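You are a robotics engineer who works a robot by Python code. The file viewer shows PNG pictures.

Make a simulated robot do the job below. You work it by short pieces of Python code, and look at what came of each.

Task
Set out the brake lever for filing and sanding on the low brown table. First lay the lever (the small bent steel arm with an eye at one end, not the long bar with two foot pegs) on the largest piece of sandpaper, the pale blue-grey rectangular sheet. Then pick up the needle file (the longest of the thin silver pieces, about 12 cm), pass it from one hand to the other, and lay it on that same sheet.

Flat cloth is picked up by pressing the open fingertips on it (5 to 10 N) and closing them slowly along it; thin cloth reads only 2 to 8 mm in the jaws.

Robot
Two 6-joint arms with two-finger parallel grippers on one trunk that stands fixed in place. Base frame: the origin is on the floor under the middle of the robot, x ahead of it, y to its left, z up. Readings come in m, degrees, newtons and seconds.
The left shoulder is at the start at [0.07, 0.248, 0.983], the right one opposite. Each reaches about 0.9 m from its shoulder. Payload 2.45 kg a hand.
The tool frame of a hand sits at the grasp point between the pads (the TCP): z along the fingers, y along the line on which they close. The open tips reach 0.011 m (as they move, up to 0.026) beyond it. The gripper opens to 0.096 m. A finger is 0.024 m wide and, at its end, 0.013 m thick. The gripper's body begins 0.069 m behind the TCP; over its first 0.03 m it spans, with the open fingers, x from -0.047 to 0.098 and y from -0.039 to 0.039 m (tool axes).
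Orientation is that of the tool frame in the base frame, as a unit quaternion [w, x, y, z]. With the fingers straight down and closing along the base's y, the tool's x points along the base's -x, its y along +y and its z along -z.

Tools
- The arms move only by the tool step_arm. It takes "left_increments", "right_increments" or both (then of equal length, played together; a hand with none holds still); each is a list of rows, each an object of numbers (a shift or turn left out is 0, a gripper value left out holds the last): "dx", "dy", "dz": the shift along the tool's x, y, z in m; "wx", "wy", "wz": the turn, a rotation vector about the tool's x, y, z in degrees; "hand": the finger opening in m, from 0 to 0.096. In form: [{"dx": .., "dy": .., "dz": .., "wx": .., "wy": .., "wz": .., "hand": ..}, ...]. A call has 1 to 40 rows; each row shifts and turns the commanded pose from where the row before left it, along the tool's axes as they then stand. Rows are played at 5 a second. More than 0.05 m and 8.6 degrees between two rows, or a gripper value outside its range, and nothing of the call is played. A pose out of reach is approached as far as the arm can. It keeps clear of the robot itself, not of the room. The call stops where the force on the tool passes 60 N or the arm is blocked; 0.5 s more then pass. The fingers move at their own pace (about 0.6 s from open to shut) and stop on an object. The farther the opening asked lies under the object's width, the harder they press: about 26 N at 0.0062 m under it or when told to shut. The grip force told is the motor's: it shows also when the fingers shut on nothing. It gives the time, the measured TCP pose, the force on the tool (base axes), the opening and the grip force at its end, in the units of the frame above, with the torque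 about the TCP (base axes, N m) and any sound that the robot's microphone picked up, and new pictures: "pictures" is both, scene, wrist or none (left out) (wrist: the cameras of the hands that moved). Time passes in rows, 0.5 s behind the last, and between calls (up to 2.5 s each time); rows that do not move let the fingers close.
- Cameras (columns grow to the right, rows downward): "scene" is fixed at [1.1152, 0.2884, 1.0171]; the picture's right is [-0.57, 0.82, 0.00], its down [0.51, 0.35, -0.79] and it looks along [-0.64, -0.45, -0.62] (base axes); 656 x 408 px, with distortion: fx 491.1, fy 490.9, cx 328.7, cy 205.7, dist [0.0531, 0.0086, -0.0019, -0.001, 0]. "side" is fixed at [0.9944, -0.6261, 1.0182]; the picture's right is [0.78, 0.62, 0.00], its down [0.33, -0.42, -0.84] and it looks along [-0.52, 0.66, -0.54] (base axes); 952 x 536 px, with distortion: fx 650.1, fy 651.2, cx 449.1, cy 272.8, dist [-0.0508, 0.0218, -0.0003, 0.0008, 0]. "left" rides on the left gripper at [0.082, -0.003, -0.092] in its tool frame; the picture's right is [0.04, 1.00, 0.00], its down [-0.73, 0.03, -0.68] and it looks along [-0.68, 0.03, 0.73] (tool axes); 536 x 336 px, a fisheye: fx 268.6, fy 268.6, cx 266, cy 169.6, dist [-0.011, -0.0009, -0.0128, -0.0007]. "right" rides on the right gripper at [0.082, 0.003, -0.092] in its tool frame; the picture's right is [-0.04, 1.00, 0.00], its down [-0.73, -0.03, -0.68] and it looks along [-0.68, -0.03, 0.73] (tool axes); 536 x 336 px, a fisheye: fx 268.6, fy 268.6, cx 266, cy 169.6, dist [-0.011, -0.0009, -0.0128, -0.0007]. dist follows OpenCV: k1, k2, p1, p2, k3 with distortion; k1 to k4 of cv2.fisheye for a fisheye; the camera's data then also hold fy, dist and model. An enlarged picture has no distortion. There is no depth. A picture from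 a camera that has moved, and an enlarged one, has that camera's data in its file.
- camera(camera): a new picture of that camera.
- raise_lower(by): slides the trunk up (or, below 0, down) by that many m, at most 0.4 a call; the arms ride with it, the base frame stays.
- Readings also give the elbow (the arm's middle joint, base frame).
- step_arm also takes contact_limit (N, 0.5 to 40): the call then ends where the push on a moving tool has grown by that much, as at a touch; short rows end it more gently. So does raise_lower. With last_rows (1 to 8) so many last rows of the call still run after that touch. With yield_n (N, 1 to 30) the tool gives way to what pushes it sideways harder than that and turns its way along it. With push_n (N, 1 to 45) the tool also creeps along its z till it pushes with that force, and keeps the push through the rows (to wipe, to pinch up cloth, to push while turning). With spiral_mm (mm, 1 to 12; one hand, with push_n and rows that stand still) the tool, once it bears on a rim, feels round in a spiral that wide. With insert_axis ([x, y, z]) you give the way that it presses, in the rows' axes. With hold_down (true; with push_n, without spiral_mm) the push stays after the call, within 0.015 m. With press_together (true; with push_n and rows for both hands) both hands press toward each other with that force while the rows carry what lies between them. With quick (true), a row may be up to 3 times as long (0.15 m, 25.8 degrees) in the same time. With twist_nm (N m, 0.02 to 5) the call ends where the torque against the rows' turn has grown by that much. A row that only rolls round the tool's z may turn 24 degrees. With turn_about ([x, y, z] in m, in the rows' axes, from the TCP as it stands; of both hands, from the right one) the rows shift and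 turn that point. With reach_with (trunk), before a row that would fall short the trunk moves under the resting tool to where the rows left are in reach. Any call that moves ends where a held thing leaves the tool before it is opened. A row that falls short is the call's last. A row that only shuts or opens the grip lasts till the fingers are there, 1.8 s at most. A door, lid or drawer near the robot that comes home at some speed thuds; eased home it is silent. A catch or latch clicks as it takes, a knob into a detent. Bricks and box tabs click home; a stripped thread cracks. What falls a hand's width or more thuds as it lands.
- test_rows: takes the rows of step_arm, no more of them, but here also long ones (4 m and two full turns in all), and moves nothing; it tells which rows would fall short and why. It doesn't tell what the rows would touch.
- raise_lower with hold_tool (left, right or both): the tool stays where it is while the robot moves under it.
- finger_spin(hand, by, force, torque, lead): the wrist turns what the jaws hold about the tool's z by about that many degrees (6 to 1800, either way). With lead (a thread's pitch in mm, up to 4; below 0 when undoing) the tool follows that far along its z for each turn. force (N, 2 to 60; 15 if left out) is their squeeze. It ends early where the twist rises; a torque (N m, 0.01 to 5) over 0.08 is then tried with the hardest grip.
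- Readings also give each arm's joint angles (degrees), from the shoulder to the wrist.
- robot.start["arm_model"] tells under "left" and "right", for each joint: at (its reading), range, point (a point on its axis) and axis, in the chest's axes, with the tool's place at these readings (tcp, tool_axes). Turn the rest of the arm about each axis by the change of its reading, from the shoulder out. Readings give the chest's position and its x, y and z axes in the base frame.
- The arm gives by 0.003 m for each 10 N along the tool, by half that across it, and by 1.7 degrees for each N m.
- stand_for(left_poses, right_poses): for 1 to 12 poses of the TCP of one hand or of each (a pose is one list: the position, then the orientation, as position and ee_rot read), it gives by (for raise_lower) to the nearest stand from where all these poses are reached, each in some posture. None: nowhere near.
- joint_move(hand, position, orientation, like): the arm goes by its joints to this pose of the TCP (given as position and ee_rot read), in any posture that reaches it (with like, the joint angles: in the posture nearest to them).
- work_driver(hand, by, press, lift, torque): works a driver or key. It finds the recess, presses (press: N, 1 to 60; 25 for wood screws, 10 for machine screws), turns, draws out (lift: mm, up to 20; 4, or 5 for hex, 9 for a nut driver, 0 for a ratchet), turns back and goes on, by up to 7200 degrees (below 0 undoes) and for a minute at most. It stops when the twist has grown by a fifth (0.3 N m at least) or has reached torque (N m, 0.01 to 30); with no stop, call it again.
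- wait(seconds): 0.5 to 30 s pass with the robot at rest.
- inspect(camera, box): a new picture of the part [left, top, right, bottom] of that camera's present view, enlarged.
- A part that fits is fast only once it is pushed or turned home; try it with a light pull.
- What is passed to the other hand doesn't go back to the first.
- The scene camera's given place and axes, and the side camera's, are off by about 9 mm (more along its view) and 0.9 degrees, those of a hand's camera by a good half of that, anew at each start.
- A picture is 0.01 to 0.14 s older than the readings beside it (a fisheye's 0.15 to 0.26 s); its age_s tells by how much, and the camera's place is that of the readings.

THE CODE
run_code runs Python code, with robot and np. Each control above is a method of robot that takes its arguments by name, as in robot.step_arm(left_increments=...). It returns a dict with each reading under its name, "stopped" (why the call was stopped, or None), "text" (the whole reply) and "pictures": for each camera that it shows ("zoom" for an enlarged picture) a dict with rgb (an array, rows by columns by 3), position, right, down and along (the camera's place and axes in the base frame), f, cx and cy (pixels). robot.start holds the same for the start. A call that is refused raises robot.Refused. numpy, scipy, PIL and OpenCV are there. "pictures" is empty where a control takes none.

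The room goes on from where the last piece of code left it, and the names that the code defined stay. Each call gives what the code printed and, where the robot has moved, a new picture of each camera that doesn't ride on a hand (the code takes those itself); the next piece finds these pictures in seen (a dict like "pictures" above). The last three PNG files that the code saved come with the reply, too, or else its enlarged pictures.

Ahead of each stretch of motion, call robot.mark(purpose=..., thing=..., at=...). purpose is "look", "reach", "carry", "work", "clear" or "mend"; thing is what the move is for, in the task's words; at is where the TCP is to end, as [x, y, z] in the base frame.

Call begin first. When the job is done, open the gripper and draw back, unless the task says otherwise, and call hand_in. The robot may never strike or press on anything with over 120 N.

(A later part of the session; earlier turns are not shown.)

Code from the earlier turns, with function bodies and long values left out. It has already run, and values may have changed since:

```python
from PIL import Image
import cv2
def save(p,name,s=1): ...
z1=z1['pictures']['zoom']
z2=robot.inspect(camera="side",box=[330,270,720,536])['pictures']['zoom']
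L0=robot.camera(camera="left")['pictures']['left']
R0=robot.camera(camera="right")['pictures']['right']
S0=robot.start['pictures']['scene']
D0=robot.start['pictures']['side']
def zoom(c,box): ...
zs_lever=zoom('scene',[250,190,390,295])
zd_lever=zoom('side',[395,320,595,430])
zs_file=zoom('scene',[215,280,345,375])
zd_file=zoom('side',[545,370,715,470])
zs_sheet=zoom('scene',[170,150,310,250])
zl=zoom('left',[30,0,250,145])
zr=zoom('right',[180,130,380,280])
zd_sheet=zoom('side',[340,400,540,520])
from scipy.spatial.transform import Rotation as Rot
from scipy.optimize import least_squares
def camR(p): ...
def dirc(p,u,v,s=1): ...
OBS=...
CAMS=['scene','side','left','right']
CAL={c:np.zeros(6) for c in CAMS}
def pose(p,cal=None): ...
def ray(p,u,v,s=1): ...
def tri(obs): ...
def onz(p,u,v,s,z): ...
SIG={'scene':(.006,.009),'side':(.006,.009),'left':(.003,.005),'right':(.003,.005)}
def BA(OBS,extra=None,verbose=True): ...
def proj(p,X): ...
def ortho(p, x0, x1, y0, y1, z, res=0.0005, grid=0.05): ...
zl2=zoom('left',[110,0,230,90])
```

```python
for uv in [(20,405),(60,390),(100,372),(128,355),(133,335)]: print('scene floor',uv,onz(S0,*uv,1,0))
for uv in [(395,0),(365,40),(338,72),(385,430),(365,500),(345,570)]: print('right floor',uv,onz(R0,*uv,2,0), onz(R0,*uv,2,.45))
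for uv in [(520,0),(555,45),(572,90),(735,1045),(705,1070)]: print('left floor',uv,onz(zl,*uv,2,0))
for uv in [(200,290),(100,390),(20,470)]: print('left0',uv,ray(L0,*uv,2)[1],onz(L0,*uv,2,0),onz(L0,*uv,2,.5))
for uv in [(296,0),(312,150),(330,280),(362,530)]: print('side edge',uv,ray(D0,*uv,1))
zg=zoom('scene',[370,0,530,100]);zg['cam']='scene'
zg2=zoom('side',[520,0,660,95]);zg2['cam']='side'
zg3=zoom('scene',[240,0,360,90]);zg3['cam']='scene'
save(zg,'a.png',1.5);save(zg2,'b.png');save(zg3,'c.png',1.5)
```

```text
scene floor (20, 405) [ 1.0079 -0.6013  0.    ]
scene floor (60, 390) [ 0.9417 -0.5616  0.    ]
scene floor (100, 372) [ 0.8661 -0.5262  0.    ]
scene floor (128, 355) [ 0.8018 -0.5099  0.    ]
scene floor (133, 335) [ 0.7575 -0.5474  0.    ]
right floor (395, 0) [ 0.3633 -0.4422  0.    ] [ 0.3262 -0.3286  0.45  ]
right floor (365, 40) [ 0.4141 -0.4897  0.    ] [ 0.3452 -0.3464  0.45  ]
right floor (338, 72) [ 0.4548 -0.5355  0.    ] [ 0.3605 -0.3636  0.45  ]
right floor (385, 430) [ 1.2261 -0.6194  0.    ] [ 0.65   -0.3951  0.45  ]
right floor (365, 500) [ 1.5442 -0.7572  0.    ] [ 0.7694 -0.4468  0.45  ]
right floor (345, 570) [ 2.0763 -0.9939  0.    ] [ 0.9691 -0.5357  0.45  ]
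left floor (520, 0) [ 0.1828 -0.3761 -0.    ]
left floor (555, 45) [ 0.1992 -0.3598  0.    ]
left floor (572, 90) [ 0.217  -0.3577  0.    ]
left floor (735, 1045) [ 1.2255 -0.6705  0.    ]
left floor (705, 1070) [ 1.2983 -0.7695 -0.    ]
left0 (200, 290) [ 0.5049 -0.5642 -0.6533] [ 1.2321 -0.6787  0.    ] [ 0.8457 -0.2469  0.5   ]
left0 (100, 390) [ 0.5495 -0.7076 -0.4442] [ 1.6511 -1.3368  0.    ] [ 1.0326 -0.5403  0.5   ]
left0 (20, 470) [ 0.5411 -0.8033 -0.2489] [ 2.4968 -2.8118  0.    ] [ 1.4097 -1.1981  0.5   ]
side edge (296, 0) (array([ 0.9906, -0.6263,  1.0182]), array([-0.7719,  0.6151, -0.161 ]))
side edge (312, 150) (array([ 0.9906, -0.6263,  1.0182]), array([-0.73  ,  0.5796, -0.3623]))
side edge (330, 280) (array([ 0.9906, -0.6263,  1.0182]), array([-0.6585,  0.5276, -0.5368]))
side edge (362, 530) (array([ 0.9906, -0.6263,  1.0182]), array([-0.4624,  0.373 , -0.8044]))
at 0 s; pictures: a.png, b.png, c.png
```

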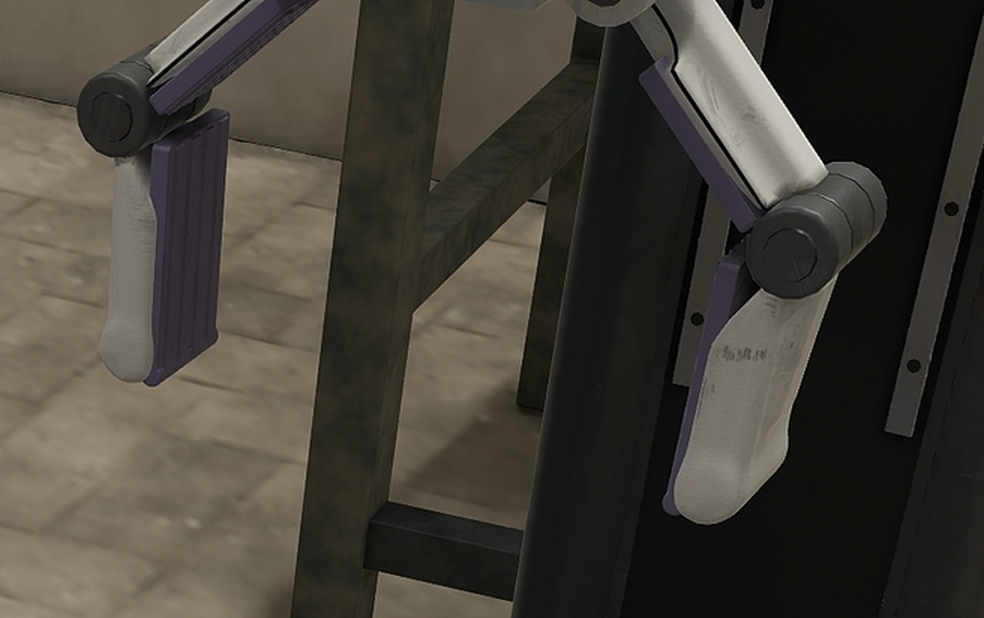

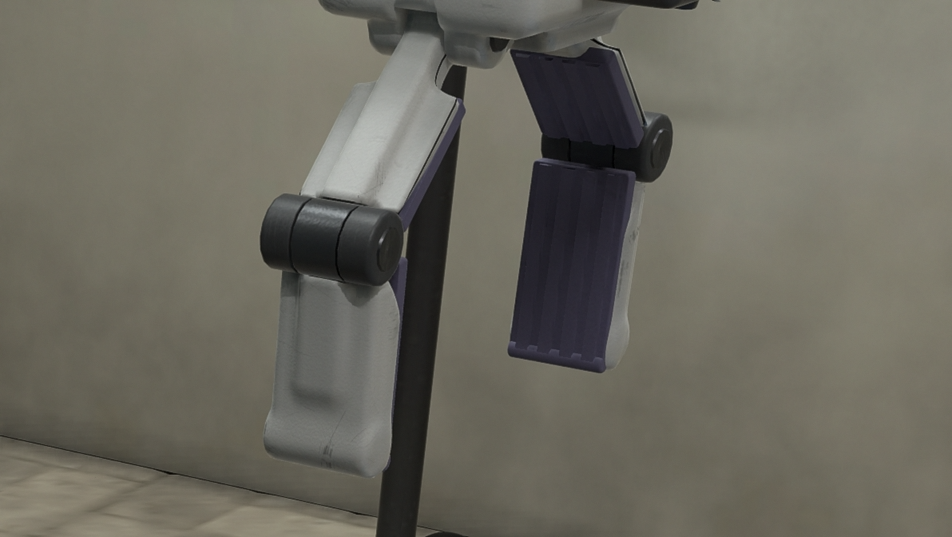

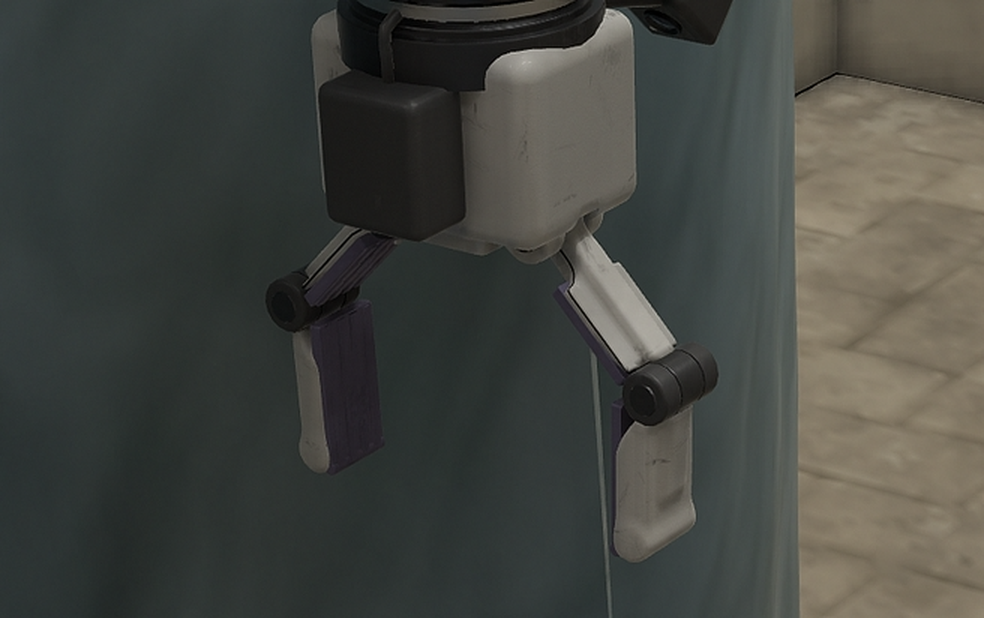

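```python
st=robot.start
lp=np.array(st['left_position']);rp=np.array(st['right_position'])
KN=[(zg,156,386,1.5,lp+[.0115,-.048,-.011]),(zg,217,341,1.5,lp+[-.0115,-.048,-.011]),
    (zg2,508,354,1,lp+[-.0115,.048,-.011]),(zg2,602,373,1,lp+[.0115,.048,-.011]),
    (zg3,334,474,1.5,rp+[.0115,-.048,-.011]),(zg3,384,445,1.5,rp+[-.0115,-.048,-.011])]
for p,u,v,s,X in KN: print((proj(p,X)[0]+.5)*s-.5,(u,v))
def BA(OBS,KN=(),extra=None,verbose=True):
    names=list(OBS); D={n:[(ob[0],dirc(*ob)) for ob in OBS[n]] for n in names}
    x0=np.concatenate([CAL[c] for c in CAMS]+[tri(OBS[n]) for n in names])
    def f(x):
        cal={c:x[6*i:6*i+6] for i,c in enumerate(CAMS)}; r=[]
        for c in CAMS: r+=list(cal[c][:3]/SIG[c][0])+list(cal[c][3:]/SIG[c][1])
        P={n:x[24+3*i:27+3*i] for i,n in enumerate(names)}
        cache={}
        for n in names:
            for p,d in D[n]:
                if id(p) not in cache: cache[id(p)]=pose(p,cal)
                o,R=cache[id(p)]; q=R.T@(P[n]-o); r+=list((q-d*(q@d))/0.0005)
        for p,u,v,s,X in KN:
            if id(p) not in cache: cache[id(p)]=pose(p,cal)
            o,R=cache[id(p)]; q=R.T@(X-o); d=dirc(p,u,v,s); r+=list((q-d*(q@d))/0.001)
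        if extra: r+=extra(P)
        return np.array(r)
    s=least_squares(f,x0,x_scale=0.001)
    for i,c in enumerate(CAMS): CAL[c]=s.x[6*i:6*i+6]
    P={n:s.x[24+3*i:27+3*i] for i,n in enumerate(names)}
    if verbose:
        for c in CAMS: print(c,CAL[c][:3]*1000,np.degrees(CAL[c][3:]))
        for n in names:
            e=[]
            for ob in OBS[n]:
                o,d=ray(*ob); e.append(np.linalg.norm(np.cross(P[n]-o,d))*1000)
            print(n,P[n],np.round(e,1))
    return P
P=BA(OBS,KN)
for p,u,v,s,X in KN: print((proj(p,X)[0]+.5)*s-.5,(u,v))
```

```text
[180.9753 381.3566] (156, 386)
[237.7773 340.4165] (217, 341)
[511.0755 353.1966] (508, 354)
[601.1289 369.5797] (602, 373)
[349.9915 486.1585] (334, 474)
[398.9312 458.8983] (384, 445)
scene [  6.2981  -3.3791 -10.2717] [-0.7479  0.6359  1.0961]
side [-2.9913 -0.8442  5.3088] [ 0.0841 -0.4002 -0.4449]
left [-0.2162 -1.9599 -0.8658] [-0.1289 -0.0549  0.5474]
right [ 4.6499 -1.844   1.6555] [ 0.4172  0.4132 -0.4617]
shA [ 0.5866 -0.2564  0.431 ] [0.5 0.2 0.6 0.2]
shB [ 0.6468 -0.2802  0.4311] [0.2 0.2 0.3 0.4]
shC [ 0.6019 -0.3859  0.4309] [0.3 0.3 0.2]
shD [ 0.5456 -0.3663  0.4313] [0.3 0.3 0.1]
nail [ 0.5978 -0.2129  0.4324] [0.1 0.4 0.6 0.3]
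h1 [ 0.6204 -0.2034  0.4348] [0.2 0.2 0.2 0.3]
h2 [ 0.7265 -0.2308  0.4348] [0.3 0.5 0.9 0.3]
tube [ 0.7147 -0.1207  0.5274] [0.3 0.4 0.3 0.5]
rod [ 0.6123 -0.1112  0.4334] [0.2 0.2 0.3]
fblade [ 0.7343 -0.0222  0.4326] [0.7 0.2 0.8]
fhandle [ 0.844  -0.0093  0.4331] [0.4 0.2 0.5]
fmid [ 0.7636 -0.0192  0.4328] [0. 0.]
fneck [ 0.8049 -0.014   0.433 ] [0.1 0.1]
eye [ 0.6928 -0.0566  0.4451] [0.2 0.2]
ltip [ 0.5194 -0.1203  0.4388] [0.2 0.5 0.4]
strip [ 0.5392 -0.2505  0.4311] [0.1 0.3 0.4 0.2]
greenC [ 0.8174 -0.0305  0.4308] [0.3 0.3 0.5]
greenD [ 0.822  -0.0475  0.4311] [0.5 0.2 0.5]
ylw [ 0.7912 -0.1224  0.4306] [0. 0.]
blueq [ 0.7468 -0.055   0.4341] [0.8 0.1 0.8]
[159.0015 381.8567] (156, 386)
[216.2823 340.4141] (217, 341)
[510.0129 355.1891] (508, 354)
[600.3171 371.9026] (602, 373)
[335.3058 474.984 ] (334, 474)
[384.4132 447.5308] (384, 445)
at 0 s; pictures: none, as the robot has not moved
```

```python
a=ortho(zs_lever,.50,.72,-.14,-.01,.437,.00025,.02);b=ortho(zd_lever,.50,.72,-.14,-.01,.437,.00025,.02);c=ortho(zl,.50,.72,-.14,-.01,.437,.00025,.02)
Image.fromarray(np.hstack([a,b,c])).save('a.png')
AM=robot.start['arm_model']
def fk(h,q,chest):
    m=AM[h];T=np.eye(4);pts=[]
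    for i in range(7):
        p=np.array(m['point'][i]);ax=np.array(m['axis'][i])
        pts.append((T@np.r_[p,1])[:3])
        if np.linalg.norm(ax)<.5: continue
        R=Rot.from_rotvec(ax/np.linalg.norm(ax)*np.radians(q[i]-m['at'][i])).as_matrix()
        M=np.eye(4);M[:3,:3]=R;M[:3,3]=p-R@p;T=T@M
    cp,CR=chest
    return cp+CR@(T@np.r_[m['tcp'],1])[:3], CR@T[:3,:3]@np.array(m['tool_axes']).T,[cp+CR@p for p in pts]
def chest_of(s,dz=0): return np.array(s['chest position'])+[0,0,dz],np.array(s['chest axes']).T
for h in('left','right'): print(fk(h,st[h+'_joint angles'],chest_of(st))[:2])
def ik(h,p,R,q0,chest):
    idx=[0,1,3,4,5,6];rg=np.array(AM[h]['range'])[idx]
    def f(x):
        q=np.zeros(7);q[idx]=x;pp,RR,_=fk(h,q,chest)
        return np.r_[(pp-p)*1000,np.degrees(Rot.from_matrix(RR@R.T).as_rotvec())*3]
    s=least_squares(f,np.clip(np.array(q0,float)[idx],rg[:,0]+.01,rg[:,1]-.01),bounds=(rg[:,0],rg[:,1]))
    q=np.zeros(7);q[idx]=s.x;return q,np.linalg.norm(s.fun)
def Rt(yaw,tilt=0,roll=0):
    # yaw: heading of the tool's x; tilt>0 leans the wrist toward the tool's +x (camera) side
    return (Rot.from_euler('z',yaw,degrees=True)*Rot.from_euler('x',roll,degrees=True)*Rot.from_euler('y',tilt,degrees=True)*Rot.from_euler('x',180,degrees=True)).as_matrix()
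print(Rt(180),Rt(180,20))
def quat(R): x,y,z,w=Rot.from_matrix(R).as_quat(); return [float(w),float(x),float(y),float(z)]
def Rq(q): return Rot.from_quat([q[1],q[2],q[3],q[0]]).as_matrix()
for dz in (0,-.1,-.15,-.2,-.25,-.3,-.35):
    ch=chest_of(st,dz)
    print('dz',dz)
    for n,h,p,R in [('lever','right',[.612,-.049,.458],Rt(162)),('place','right',[.575,-.31,.458],Rt(210)),('placeF','right',[.63,-.30,.458],Rt(68,0)),('file15','left',[.75,-.02,.458],Rt(187,15)),('file20','left',[.747,-.02,.459],Rt(187,20)),('file25','left',[.745,-.02,.459],Rt(187,25))]:
        q,e=ik(h,np.array(p),R,st[h+'_joint angles'],ch);print('  ',n,np.round(q),round(e,1),fk(h,q,ch)[2][3])
```

```text
(array([0.612 , 0.1069, 0.8115]), array([[-1.    ,  0.    ,  0.0043],
       [ 0.    ,  1.    ,  0.0004],
       [-0.0043,  0.0004, -1.    ]]))
(array([ 0.3796, -0.2654,  0.6301]), array([[-1.    ,  0.0021,  0.0032],
       [ 0.0021,  1.    ,  0.0002],
       [-0.0032,  0.0002, -1.    ]]))
[[-1.  0.  0.]
 [ 0.  1.  0.]
 [ 0.  0. -1.]] [[-0.9397  0.      0.342 ]
 [ 0.      1.      0.    ]
 [-0.342   0.     -0.9397]]
dz 0
   lever [ 81. -19.   0.  44.  -5. -37.  40.] 0.0 [ 0.4154 -0.1273  0.8948]
   place [ 89.   7.   0.  70.   0. -20. -37.] 0.0 [ 0.4417 -0.2934  0.947 ]
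   placeF [ 84.   5.   0.  51.   1. -32. 106.] 0.0 [ 0.4378 -0.2808  0.9105]
   file15 [ 66. -21.   0.  10. -22. -34.  39.] 52.1 [0.3768 0.1161 0.809 ]
   file20 [ 65. -21.   0.  10. -28. -32.  44.] 42.6 [0.3734 0.1127 0.8057]
   file25 [ 64. -22.   0.  10. -35. -30.  50.] 34.9 [0.3696 0.1096 0.8015]
dz -0.1
   lever [ 103.  -20.    0.   80. -135.   16.  172.] 43.2 [ 0.4203 -0.1209  0.9335]
   place [104.   8.   0.  84.  -6. -21. -32.] 0.0 [ 0.437  -0.301   0.9451]
   placeF [100.   6.   0.  68.  -2. -31. 108.] 0.0 [ 0.4428 -0.2856  0.9147]
   file15 [ 75. -22.   0.  10. -16. -48.  36.] 22.3 [0.3961 0.1061 0.7597]
   file20 [ 74. -23.   0.  10. -21. -46.  40.] 11.8 [0.393  0.1015 0.757 ]
   file25 [ 71. -23.   0.   6. -24. -46.  41.] 6.4 [0.3861 0.1015 0.7403]
dz -0.15
   lever [ 111.  -21.    0.   84. -133.   19.  172.] 42.5 [ 0.4081 -0.1123  0.926 ]
   place [112.   9.   0.  89.  -8. -23. -31.] 0.0 [ 0.4261 -0.3043  0.9395]
   placeF [107.   6.   0.  74.  -3. -33. 109.] 0.0 [ 0.436  -0.2877  0.9095]
   file15 [ 79. -23.   0.  10. -14. -54.  35.] 12.0 [0.4034 0.1024 0.7365]
   file20 [ 76. -23.   0.   5. -17. -55.  36.] 5.1 [0.3971 0.1015 0.7181]
   file25 [ 74. -23.   0.   2. -19. -54.  36.] 13.2 [0.3932 0.1015 0.7074]
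dz -0.2
   lever [ 118.  -22.    0.   88. -133.   22.  172.] 43.2 [ 0.3918 -0.1055  0.9152]
   place [118.   9.   0.  92. -10. -26. -29.] 0.0 [ 0.4106 -0.307   0.9306]
   placeF [113.   6.   0.  78.  -4. -35. 110.] 0.0 [ 0.4248 -0.2893  0.9003]
   file15 [ 83. -23.   0.   9. -11. -61.  34.] 5.1 [0.4088 0.1015 0.7097]
   file20 [ 79. -23.   0.   2. -13. -62.  33.] 9.9 [0.4033 0.1015 0.6878]
   file25 [ 94. -23.   0.  33.  -9. -41.  35.] 21.8 [0.4163 0.1015 0.7756]
dz -0.25
   lever [ 124.  -23.    0.   91. -133.   26.  172.] 45.3 [ 0.3727 -0.1012  0.9007]
   place [125.   9.   0.  94. -11. -30. -29.] 0.0 [ 0.3916 -0.3089  0.9178]
   placeF [119.   6.   0.  80.  -5. -39. 110.] 0.0 [ 0.4103 -0.2904  0.8869]
   file15 [ 85. -23.   0.   3.  -9. -69.  32.] 3.9 [0.4107 0.1015 0.6697]
   file20 [ 96. -23.   0.  27.  -5. -54.  32.] 16.1 [0.4163 0.1015 0.738 ]
   file25 [101. -23.   0.  38.  -3. -43.  31.] 26.0 [0.4145 0.1015 0.7684]
dz -0.3
   lever [ 130.  -23.    0.   93. -133.   31.  172.] 48.6 [ 0.3528 -0.1012  0.8823]
   place [131.   9.   0.  96. -11. -35. -28.] 0.0 [ 0.37   -0.3098  0.9007]
   placeF [126.   4.   0.  86. 164.  37. -59.] 25.3 [ 0.3893 -0.2762  0.8792]
   file15 [ 89. -23.   0.   2.  -7. -74.  31.] 5.1 [0.4143 0.1015 0.6441]
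   file20 [102. -23.   0.  30.  -1. -56.  30.] 18.1 [0.4137 0.1015 0.7254]
   file25 [107. -23.   0.  40.   1. -46.  29.] 28.1 [0.4091 0.1015 0.7527]
dz -0.35
   lever [ 136.  -23.    0.   94. -134.   35.  172.] 53.3 [ 0.3306 -0.1012  0.8607]
   place [136.   9.   0.  95. -10. -41. -29.] 0.0 [ 0.3474 -0.3097  0.879 ]
   placeF [132.   4.   0.  86. 164.  42. -60.] 28.3 [ 0.3698 -0.2757  0.8579]
   file15 [ 93. -23.   0.   2.  -5. -78.  30.] 5.0 [0.4162 0.1015 0.6215]
   file20 [107. -23.   0.  29.   1. -61.  29.] 18.1 [0.4092 0.1015 0.7024]
   file25 [112. -23.   0.  40.   3. -51.  27.] 28.2 [0.4022 0.1015 0.7303]
at 0 s; pictures: a.png
```

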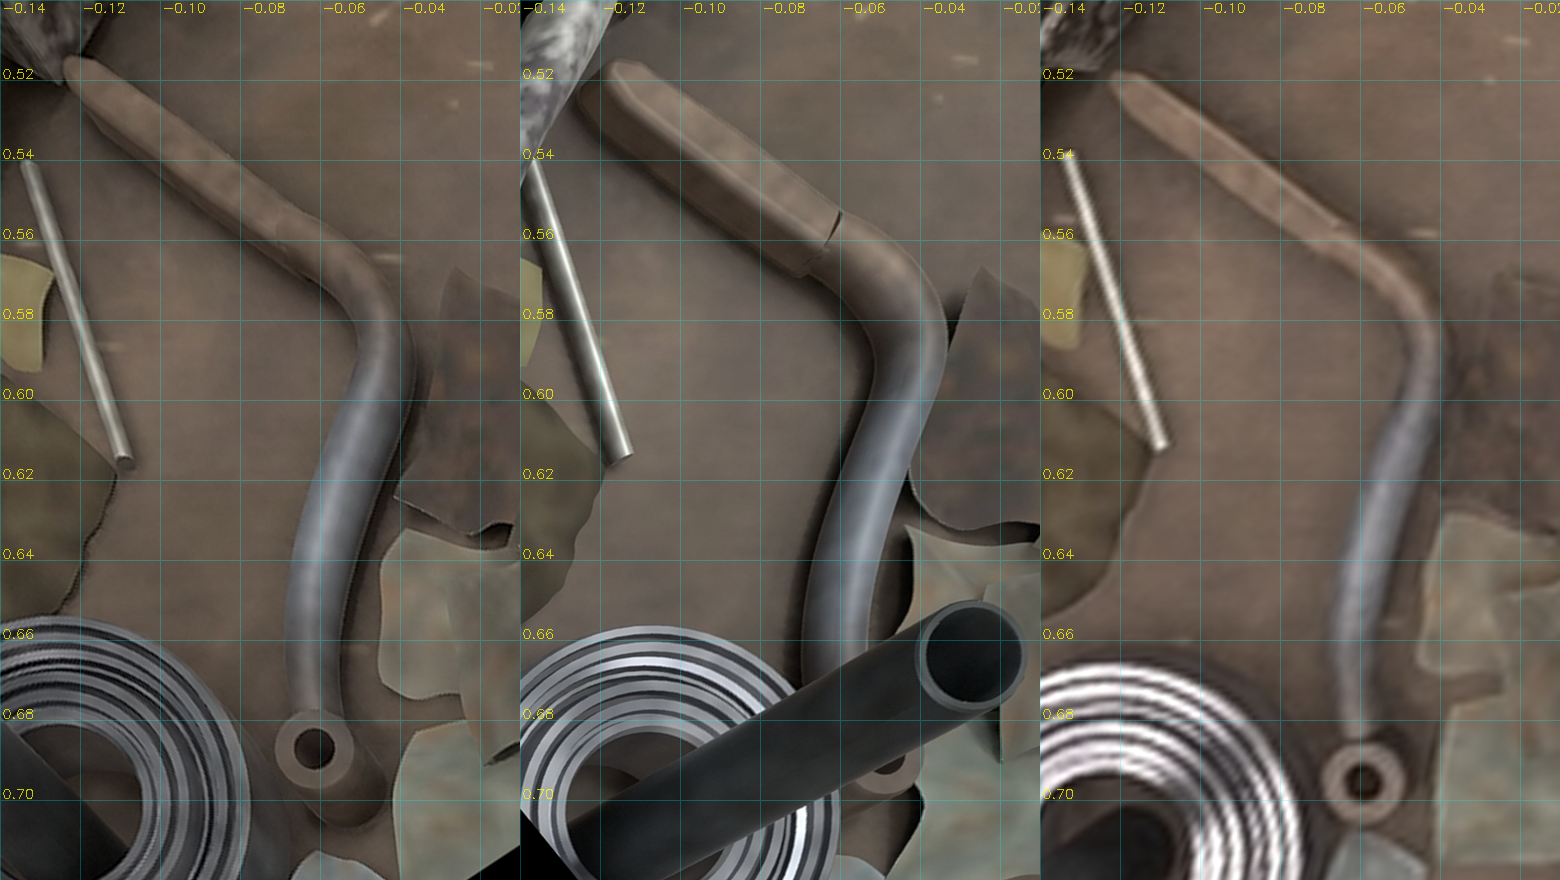

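```python
from scipy.interpolate import CubicSpline
CL=np.array([(0.520,-0.121),(0.540,-0.094),(0.5605,-0.0655),(0.572,-0.050),(0.585,-0.0437),(0.60,-0.046),(0.62,-0.053),(0.64,-0.059),(0.66,-0.0615),(0.68,-0.060),(0.693,-0.0566)])
s_=np.r_[0,np.cumsum(np.linalg.norm(np.diff(CL,axis=0),axis=1))]
CLd=CubicSpline(s_,CL)(np.linspace(0,s_[-1],100))
com=(CLd.sum(0)+CLd[-1]*8)/108; bbc=np.array([(0.516+0.703)/2,(-0.125-0.038)/2]);print('len',s_[-1],'com',com)
SH=np.array([P[k][:2] for k in('shA','shB','shC','shD')]);sc=SH.mean(0)
u=(SH[0]+SH[1]-SH[2]-SH[3]);u/=np.linalg.norm(u);v=np.array([u[1],-u[0]]);print(sc,u,v,np.degrees(np.arctan2(u[1],u[0])),(SH-sc)@np.c_[u,v])
G=np.array([0.613,-0.0505])
def R2(a): a=np.radians(a);return np.array([[np.cos(a),-np.sin(a)],[np.sin(a),np.cos(a)]])
ims=[]
for al,cu,cv,vf in[(48,0,-.008,.02),(55,-.004,-.008,.018),(62,-.008,-.008,.018)]:
    im=ortho(zl,.50,.72,-.45,-.18,.431,.0005,0)
    px=lambda X:(int((X[1]+.45)/.0005),int((X[0]-.5)/.0005))
    T=lambda X:(X-com)@R2(al).T+sc+cu*u+cv*v
    Q=T(CLd)
    for q in Q: cv2.circle(im,px(q),11,(90,90,140),-1)
    cv2.circle(im,px(Q[-1]),20,(90,90,140),-1)
    for X,c in((com,(255,0,0)),(bbc,(0,255,0)),(G,(255,255,0))): cv2.circle(im,px(T(X)),4,c,-1)
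    cv2.line(im,px(sc+vf*v-.053*u),px(sc+vf*v+.053*u),(255,255,255),12)
    uv=(Q-sc)@np.c_[u,v];print(al,'share on sheet',np.mean((abs(uv[:,0])<.058)&(abs(uv[:,1])<.031)),'G',T(G))
    ims.append(im)
Image.fromarray(np.hstack(ims)).save('a.png')
print('scrap',tri([(zs_lever,683,286,1.5),(zd_lever,411,105,1)]),tri([(zs_lever,773,388,1.5),(zd_lever,553,67,1)]),tri([(zs_lever,535,378,1.5),(zl,906,777,2)]))
fd=(P['fhandle']-P['fblade']);fd[2]=0;fd/=np.linalg.norm(fd);print(np.degrees(np.arctan2(fd[1],fd[0])))
for tilt,roll in[(10,3),(12,4),(15,4),(15,6),(18,6),(18,8),(20,8)]:
    R=Rt(186.7,tilt,roll);corner=np.r_[(P['fblade']+fd*.008)[:2],.4305]
    p=corner-R@np.array([.012,0,.026])
    r=robot.stand_for(left_poses=[list(map(float,p))+quat(R)])
    q,e=ik('left',p-[.0045,0,0],R,[95,-22,0,20,0,-60,30],chest_of(st,-.27))
    print(tilt,roll,R[:,2],np.round(q,1),round(e,1),r['text'])
```

```text
len 0.21334855953145782 com [ 0.6036 -0.0665]
[ 0.5952 -0.3222] [0.3705 0.9288] [ 0.9288 -0.3705] 68.25317720859253 [[ 0.058  -0.0324]
 [ 0.0581  0.0324]
 [-0.0567  0.0298]
 [-0.0594 -0.0298]]
48 share on sheet 0.49 G [ 0.5821 -0.3016]
55 share on sheet 0.5 G [ 0.5786 -0.3061]
62 share on sheet 0.53 G [ 0.5751 -0.3109]
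scrap [ 0.5678 -0.0256  0.438 ] [0.5895 0.0181 0.437 ] [ 0.6244 -0.0421  0.4376]
6.7020511546647255
10 3 [ 0.1785 -0.0309 -0.9835] [ 90.5 -22.2   0.   10.4  -2.2 -69.5  29.8] 1.5 by: None
12 4 [ 0.2145 -0.0435 -0.9758] [ 98.2 -22.7   0.   26.3   0.8 -58.8  29.6] 0.0 by: None
15 4 [ 0.2649 -0.0367 -0.9636] [101.5 -23.    0.   33.6   1.9 -52.5  29.3] 4.5 by: None
15 6 [ 0.2688 -0.0701 -0.9606] [103.5 -23.    0.   38.    4.3 -48.7  28.2] 1.4 by: None
18 6 [ 0.3185 -0.0627 -0.9458] [105.4 -23.    0.   42.4   5.5 -44.   27.2] 7.5 by: None
18 8 [ 0.3223 -0.0954 -0.9418] [106.7 -23.    0.   45.5   8.  -40.9  25.8] 4.3 by: None
20 8 [ 0.3549 -0.09   -0.9305] [107.7 -23.    0.   48.    9.  -38.   24.9] 8.3 by: None
at 0 s; pictures: scene, side, a.png
```

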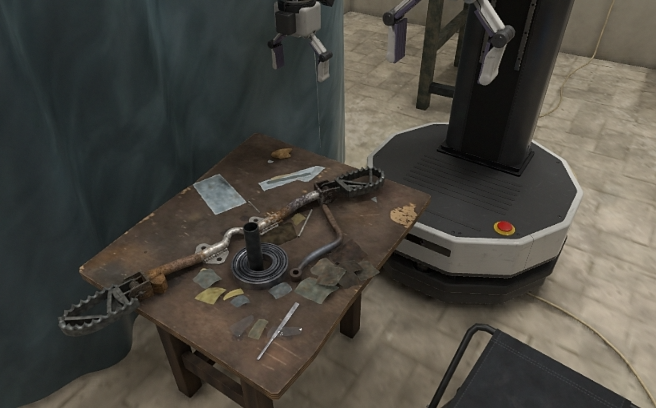

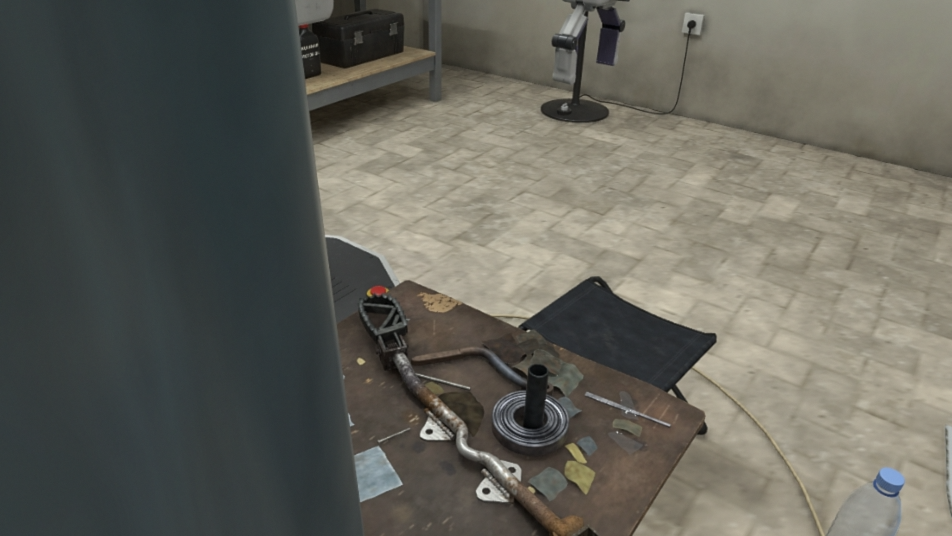

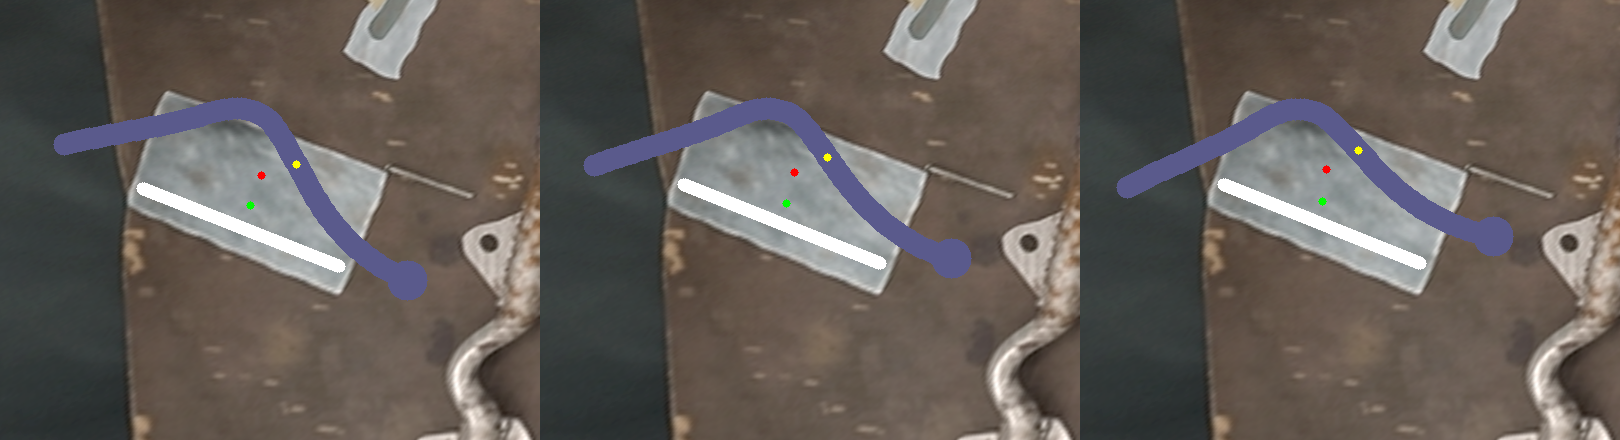

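```python
import time
t0=time.time()
def filepose(tilt,roll,s=.008,yaw=186.7):
    R=Rt(yaw,tilt,roll);corner=np.r_[(P['fblade']+fd*s)[:2],.4305]
    return corner-R@np.array([.012,0,.026]),R
for tilt in (12,16,20,25):
    out=[]
    for roll in (6,9,12,15,20,25):
        p,R=filepose(tilt,roll)
        r=robot.stand_for(left_poses=[list(map(float,p))+quat(R)])
        out.append((roll,r['by']))
    print(tilt,out)
def row(p0,R0_,p1,R1,hand=None):
    d=R0_.T@(np.array(p1)-p0);w=np.degrees(Rot.from_matrix(R0_.T@R1).as_rotvec())
    r=dict(zip(('dx','dy','dz','wx','wy','wz'),map(float,np.r_[d,w])))
    if hand is not None:r['hand']=float(hand)
    return r
for tr in[(12,5),(14,8),(16,10)]:
    p,R=filepose(*tr)
    print(tr,robot.test_rows(left_increments=[row(lp,Rt(180),p,R)])['text'])
print(robot.test_rows(right_increments=[row(rp,Rt(180),[.611,-.05,.52],Rt(161)),{'dz':.06}])['text'])
print(time.time()-t0)
```

```text
12 [(6, None), (9, None), (12, None), (15, None), (20, None), (25, -0.3)]
16 [(6, None), (9, None), (12, None), (15, -0.3), (20, -0.3), (25, -0.3)]
20 [(6, None), (9, None), (12, None), (15, -0.3), (20, -0.3), (25, -0.3)]
25 [(6, None), (9, None), (12, -0.2), (15, -0.2), (20, -0.2), (25, -0.3)]
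(12, 5) left hand would fall short: row 1 (row 1: the arm is stretched; short by 0.104 m and 4.0 degrees; the last pose is in reach with the trunk moved by -0.25 m; with reach_with the robot looks for a place from which the rows are in reach)
(14, 8) left hand would fall short: row 1 (row 1: the arm is stretched; short by 0.09 m and 4.0 degrees; the last pose is in reach with the trunk moved by -0.15 m; with reach_with the robot looks for a place from which the rows are in reach)
(16, 10) left hand would fall short: row 1 (row 1: the arm is stretched; short by 0.076 m and 4.0 degrees; the last pose is in reach with the trunk moved by -0.15 m; with reach_with the robot looks for a place from which the rows are in reach)
right hand would fall short: row 1, 2 (row 1: joint 6 at its end (1 is at the shoulder); short by 0.151 m and 9.0 degrees; another posture of the arm reaches the last pose; with reach_with the robot looks for a place from which the rows are in reach)
3.828320264816284
at 0 s; pictures: scene, side
```

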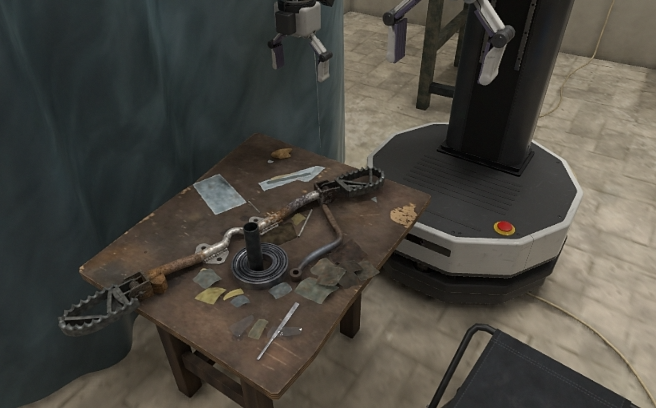

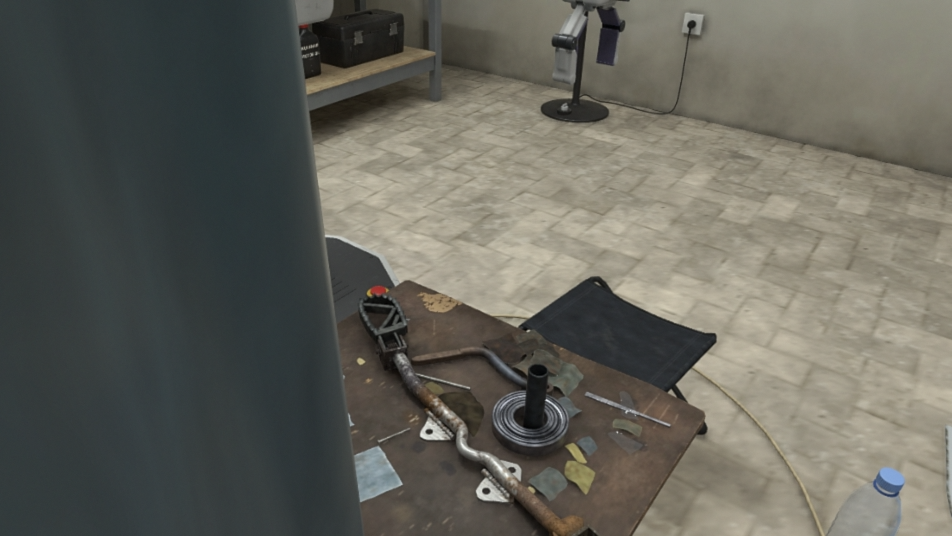

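```python
for uv in[(344,5),(344,80),(344,155)]:
    o,d=ray(S0,*uv,1);print(uv,[o+d*(x-o[0])/d[0] for x in(.25,.2,.15,.1)])
ch=chest_of(st)
OFF=np.array([.0042,0,-.001])
G=np.array([.563,-.062])
for z in(.458,.5,.52,.54,.56):
    q,e=ik('right',np.r_[G,z]-OFF,Rt(53),[85,-19,0,60,-5,-30,148],ch);print(z,np.round(q,1),round(e,1))
def smooth(t): return t*t*(3-2*t)
def to_rows(p0,R0_,path):
    rows=[]
    for it in path:
        rows.append(row(p0,R0_,*it));p0,R0_=np.array(it[0]),it[1]
    return rows
def lim(rows): return len(rows),max(np.linalg.norm([r['dx'],r['dy'],r['dz']]) for r in rows).round(4),max(np.linalg.norm([r['wx'],r['wy'],r['wz']]) for r in rows).round(2)
def trap(n,a=.25):
    t=np.linspace(0,1,401);vv=np.minimum(1,np.minimum(t/a,(1-t)/a))+.05;s=np.r_[0,np.cumsum((vv[1:]+vv[:-1])/2)];s/=s[-1]
    return np.interp(np.arange(1,n+1)/n,t,s)
def jpath(h,q0,p0,R0_,p1,R1,qg,ch,n,h0=None,h1=None):
    q0=np.array(q0,float);q1,e=ik(h,np.array(p1)-OFF,R1,qg,ch);print('goal q',np.round(q1,1),round(e,2))
    a,Ra,_=fk(h,q0,ch);b,Rb,_=fk(h,q1,ch)
    e0=Rot.from_matrix(R0_@Ra.T).as_rotvec();e1=Rot.from_matrix(R1@Rb.T).as_rotvec();path=[]
    for s in trap(n):
        p,R,_=fk(h,q0+(q1-q0)*s,ch)
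        path.append((p+(1-s)*(p0-a)+s*(p1-b),Rot.from_rotvec((1-s)*e0+s*e1).as_matrix()@R,None if h0 is None else min(.096,h0+(h1-h0)*s)))
    return path
pre=np.r_[G,.505]
path=jpath('right',st['right_joint angles'],rp,Rt(180),pre,Rt(53),[85,-19,0,60,-5,-30,148],ch,21,.096,.03)
for p,R,h in path: print(p,R[:,2],round(h,3))
rows=to_rows(rp,Rt(180),path);print(lim(rows))
print(robot.test_rows(right_increments=rows+[{'dz':.046}])['text'])
```

```text
(344, 5) [array([ 0.25  , -0.2494,  0.714 ]), array([ 0.2   , -0.2809,  0.696 ]), array([ 0.15  , -0.3124,  0.678 ]), array([ 0.1  , -0.344,  0.66 ])]
(344, 80) [array([ 0.25  , -0.2471,  0.5564]), array([ 0.2   , -0.2785,  0.5293]), array([ 0.15  , -0.3099,  0.5022]), array([ 0.1   , -0.3413,  0.4751])]
(344, 155) [array([ 0.25  , -0.2444,  0.3611]), array([ 0.2   , -0.2756,  0.3227]), array([ 0.15  , -0.3069,  0.2843]), array([ 0.1   , -0.3381,  0.246 ])]
0.458 [ 88.2 -20.4   0.   65.6  -1.6 -22.8 148.9] 0.0
0.5 [ 95.3 -21.9   0.   72.6   5.2 -22.4 144. ] 0.0
0.52 [ 98.5 -22.6   0.   75.5   8.5 -22.6 141.5] 0.0
0.54 [101.6 -23.    0.   77.9  12.4 -23.3 138.1] 1.5
0.56 [104.5 -23.    0.   79.9  16.5 -24.6 134.3] 4.7
goal q [ 96.1 -22.1   0.   73.4   6.  -22.4 143.4] 0.0
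[ 0.386  -0.2649  0.6276] [ 0.0003 -0.001  -1.    ] 0.095
[ 0.3913 -0.2639  0.6245] [ 0.0009 -0.0033 -1.    ] 0.094
[ 0.3995 -0.2622  0.6196] [ 0.0018 -0.0067 -1.    ] 0.092
[ 0.4106 -0.2594  0.6131] [ 0.0029 -0.0109 -1.    ] 0.089
[ 0.4243 -0.2549  0.6049] [ 0.0043 -0.0156 -0.9999] 0.086
[ 0.4396 -0.2487  0.5957] [ 0.0056 -0.0202 -0.9998] 0.082
[ 0.4545 -0.2412  0.5868] [ 0.0068 -0.0238 -0.9997] 0.077
[ 0.4688 -0.2323  0.578 ] [ 0.0077 -0.0265 -0.9997] 0.073
[ 0.4824 -0.2221  0.5695] [ 0.0083 -0.0283 -0.9996] 0.069
[ 0.4952 -0.2106  0.5612] [ 0.0087 -0.0292 -0.9996] 0.065
[ 0.5072 -0.1977  0.5531] [ 0.0088 -0.0291 -0.9996] 0.061
[ 0.5183 -0.1835  0.5454] [ 0.0087 -0.0282 -0.9996] 0.057
[ 0.5283 -0.168   0.538 ] [ 0.0082 -0.0263 -0.9997] 0.053
[ 0.5373 -0.1513  0.531 ] [ 0.0074 -0.0235 -0.9997] 0.049
[ 0.5452 -0.1333  0.5243] [ 0.0063 -0.0199 -0.9998] 0.044
[ 0.5518 -0.1143  0.5182] [ 0.0049 -0.0153 -0.9999] 0.04
[ 0.5566 -0.097   0.5132] [ 0.0035 -0.0107 -1.    ] 0.037
[ 0.5597 -0.0828  0.5096] [ 0.0021 -0.0065 -1.    ] 0.034
[ 0.5616 -0.072   0.5071] [ 0.0011 -0.0032 -1.    ] 0.032
[ 0.5626 -0.065   0.5056] [ 0.0003 -0.001  -1.    ] 0.031
[ 0.563 -0.062  0.505] [ 0. -0. -1.] 0.03
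(21, np.float64(0.021), np.float64(8.07))
every row is in reach
at 0 s; pictures: scene, side
```

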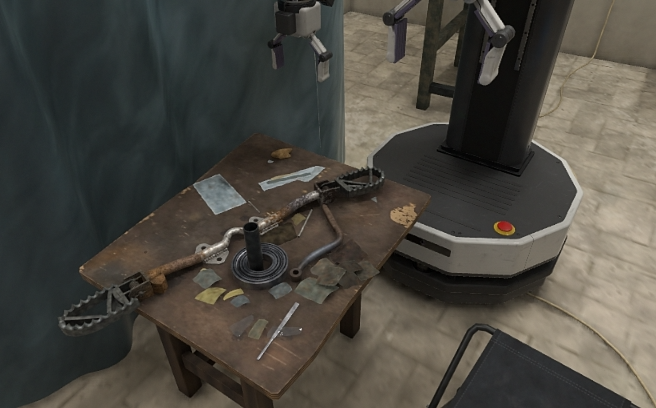

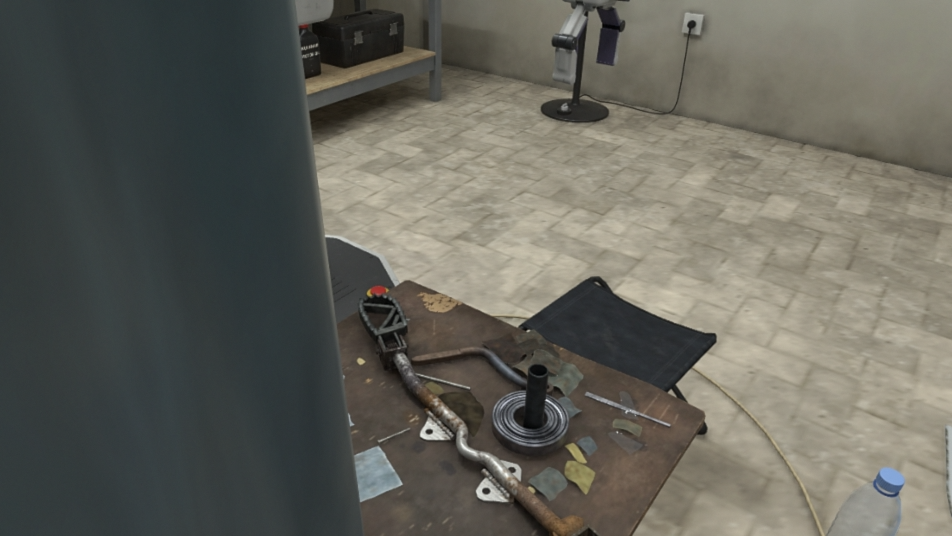

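```python
robot.mark(purpose="reach",thing="brake lever",at=[.563,-.062,.458])
r=robot.step_arm(right_increments=rows,pictures="wrist");print(r['text'])
CMD={'right':(pre,Rt(53)),'left':(lp,Rt(180))}
W1=r['pictures']['right'];W1['cam']='right';save(W1,'a.png',2)
zw1=zoom('right',[150,0,400,170]);zw1['cam']='right';save(zw1,'b.png',2)
Image.fromarray(ortho(W1,.48,.72,-.16,.02,.437,.00025,.02)).save('c.png')
```

```text
time_s: 5.3
left_position: [0.6167, 0.1071, 0.8097]
left_ee_rot: [-0.001, 0.0, 1.0, 0.0]
left_force: [-0.9, 0.0, 0.3]
left_torque: [0.03, 0.0, 0.01]
left_opening: 0.0959
left_finger_force: 0.0
left_joint angles: [131.8, -18.3, 0.0, 81.7, 15.8, -49.6, 3.4]
left_elbow: [0.3574, 0.1292, 1.197]
right_position: [0.5611, -0.0612, 0.5063]
right_ee_rot: [0.001, 0.895, 0.446, 0.0]
right_force: [-0.2, 0.5, -0.3]
right_torque: [0.01, 0.01, 0.0]
right_opening: 0.0314
right_finger_force: 0.0
right_joint angles: [96.6, -22.4, 0.0, 74.1, 6.2, -21.9, 143.5]
right_elbow: [0.4178, -0.1073, 0.9901]
right joints allow a turn about the tool's z of: [30.0, -310.0]
trunk travel left (down, up): [-0.467, 0.373]
chest position: [0.0051, 0.0006, 0.9832]
chest axes: [[1.0, 0.0, -0.0045], [0.0, 1.0, -0.0002], [0.0045, 0.0002, 1.0]]
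at 5 s; pictures: scene, side, a.png, b.png, c.png
```

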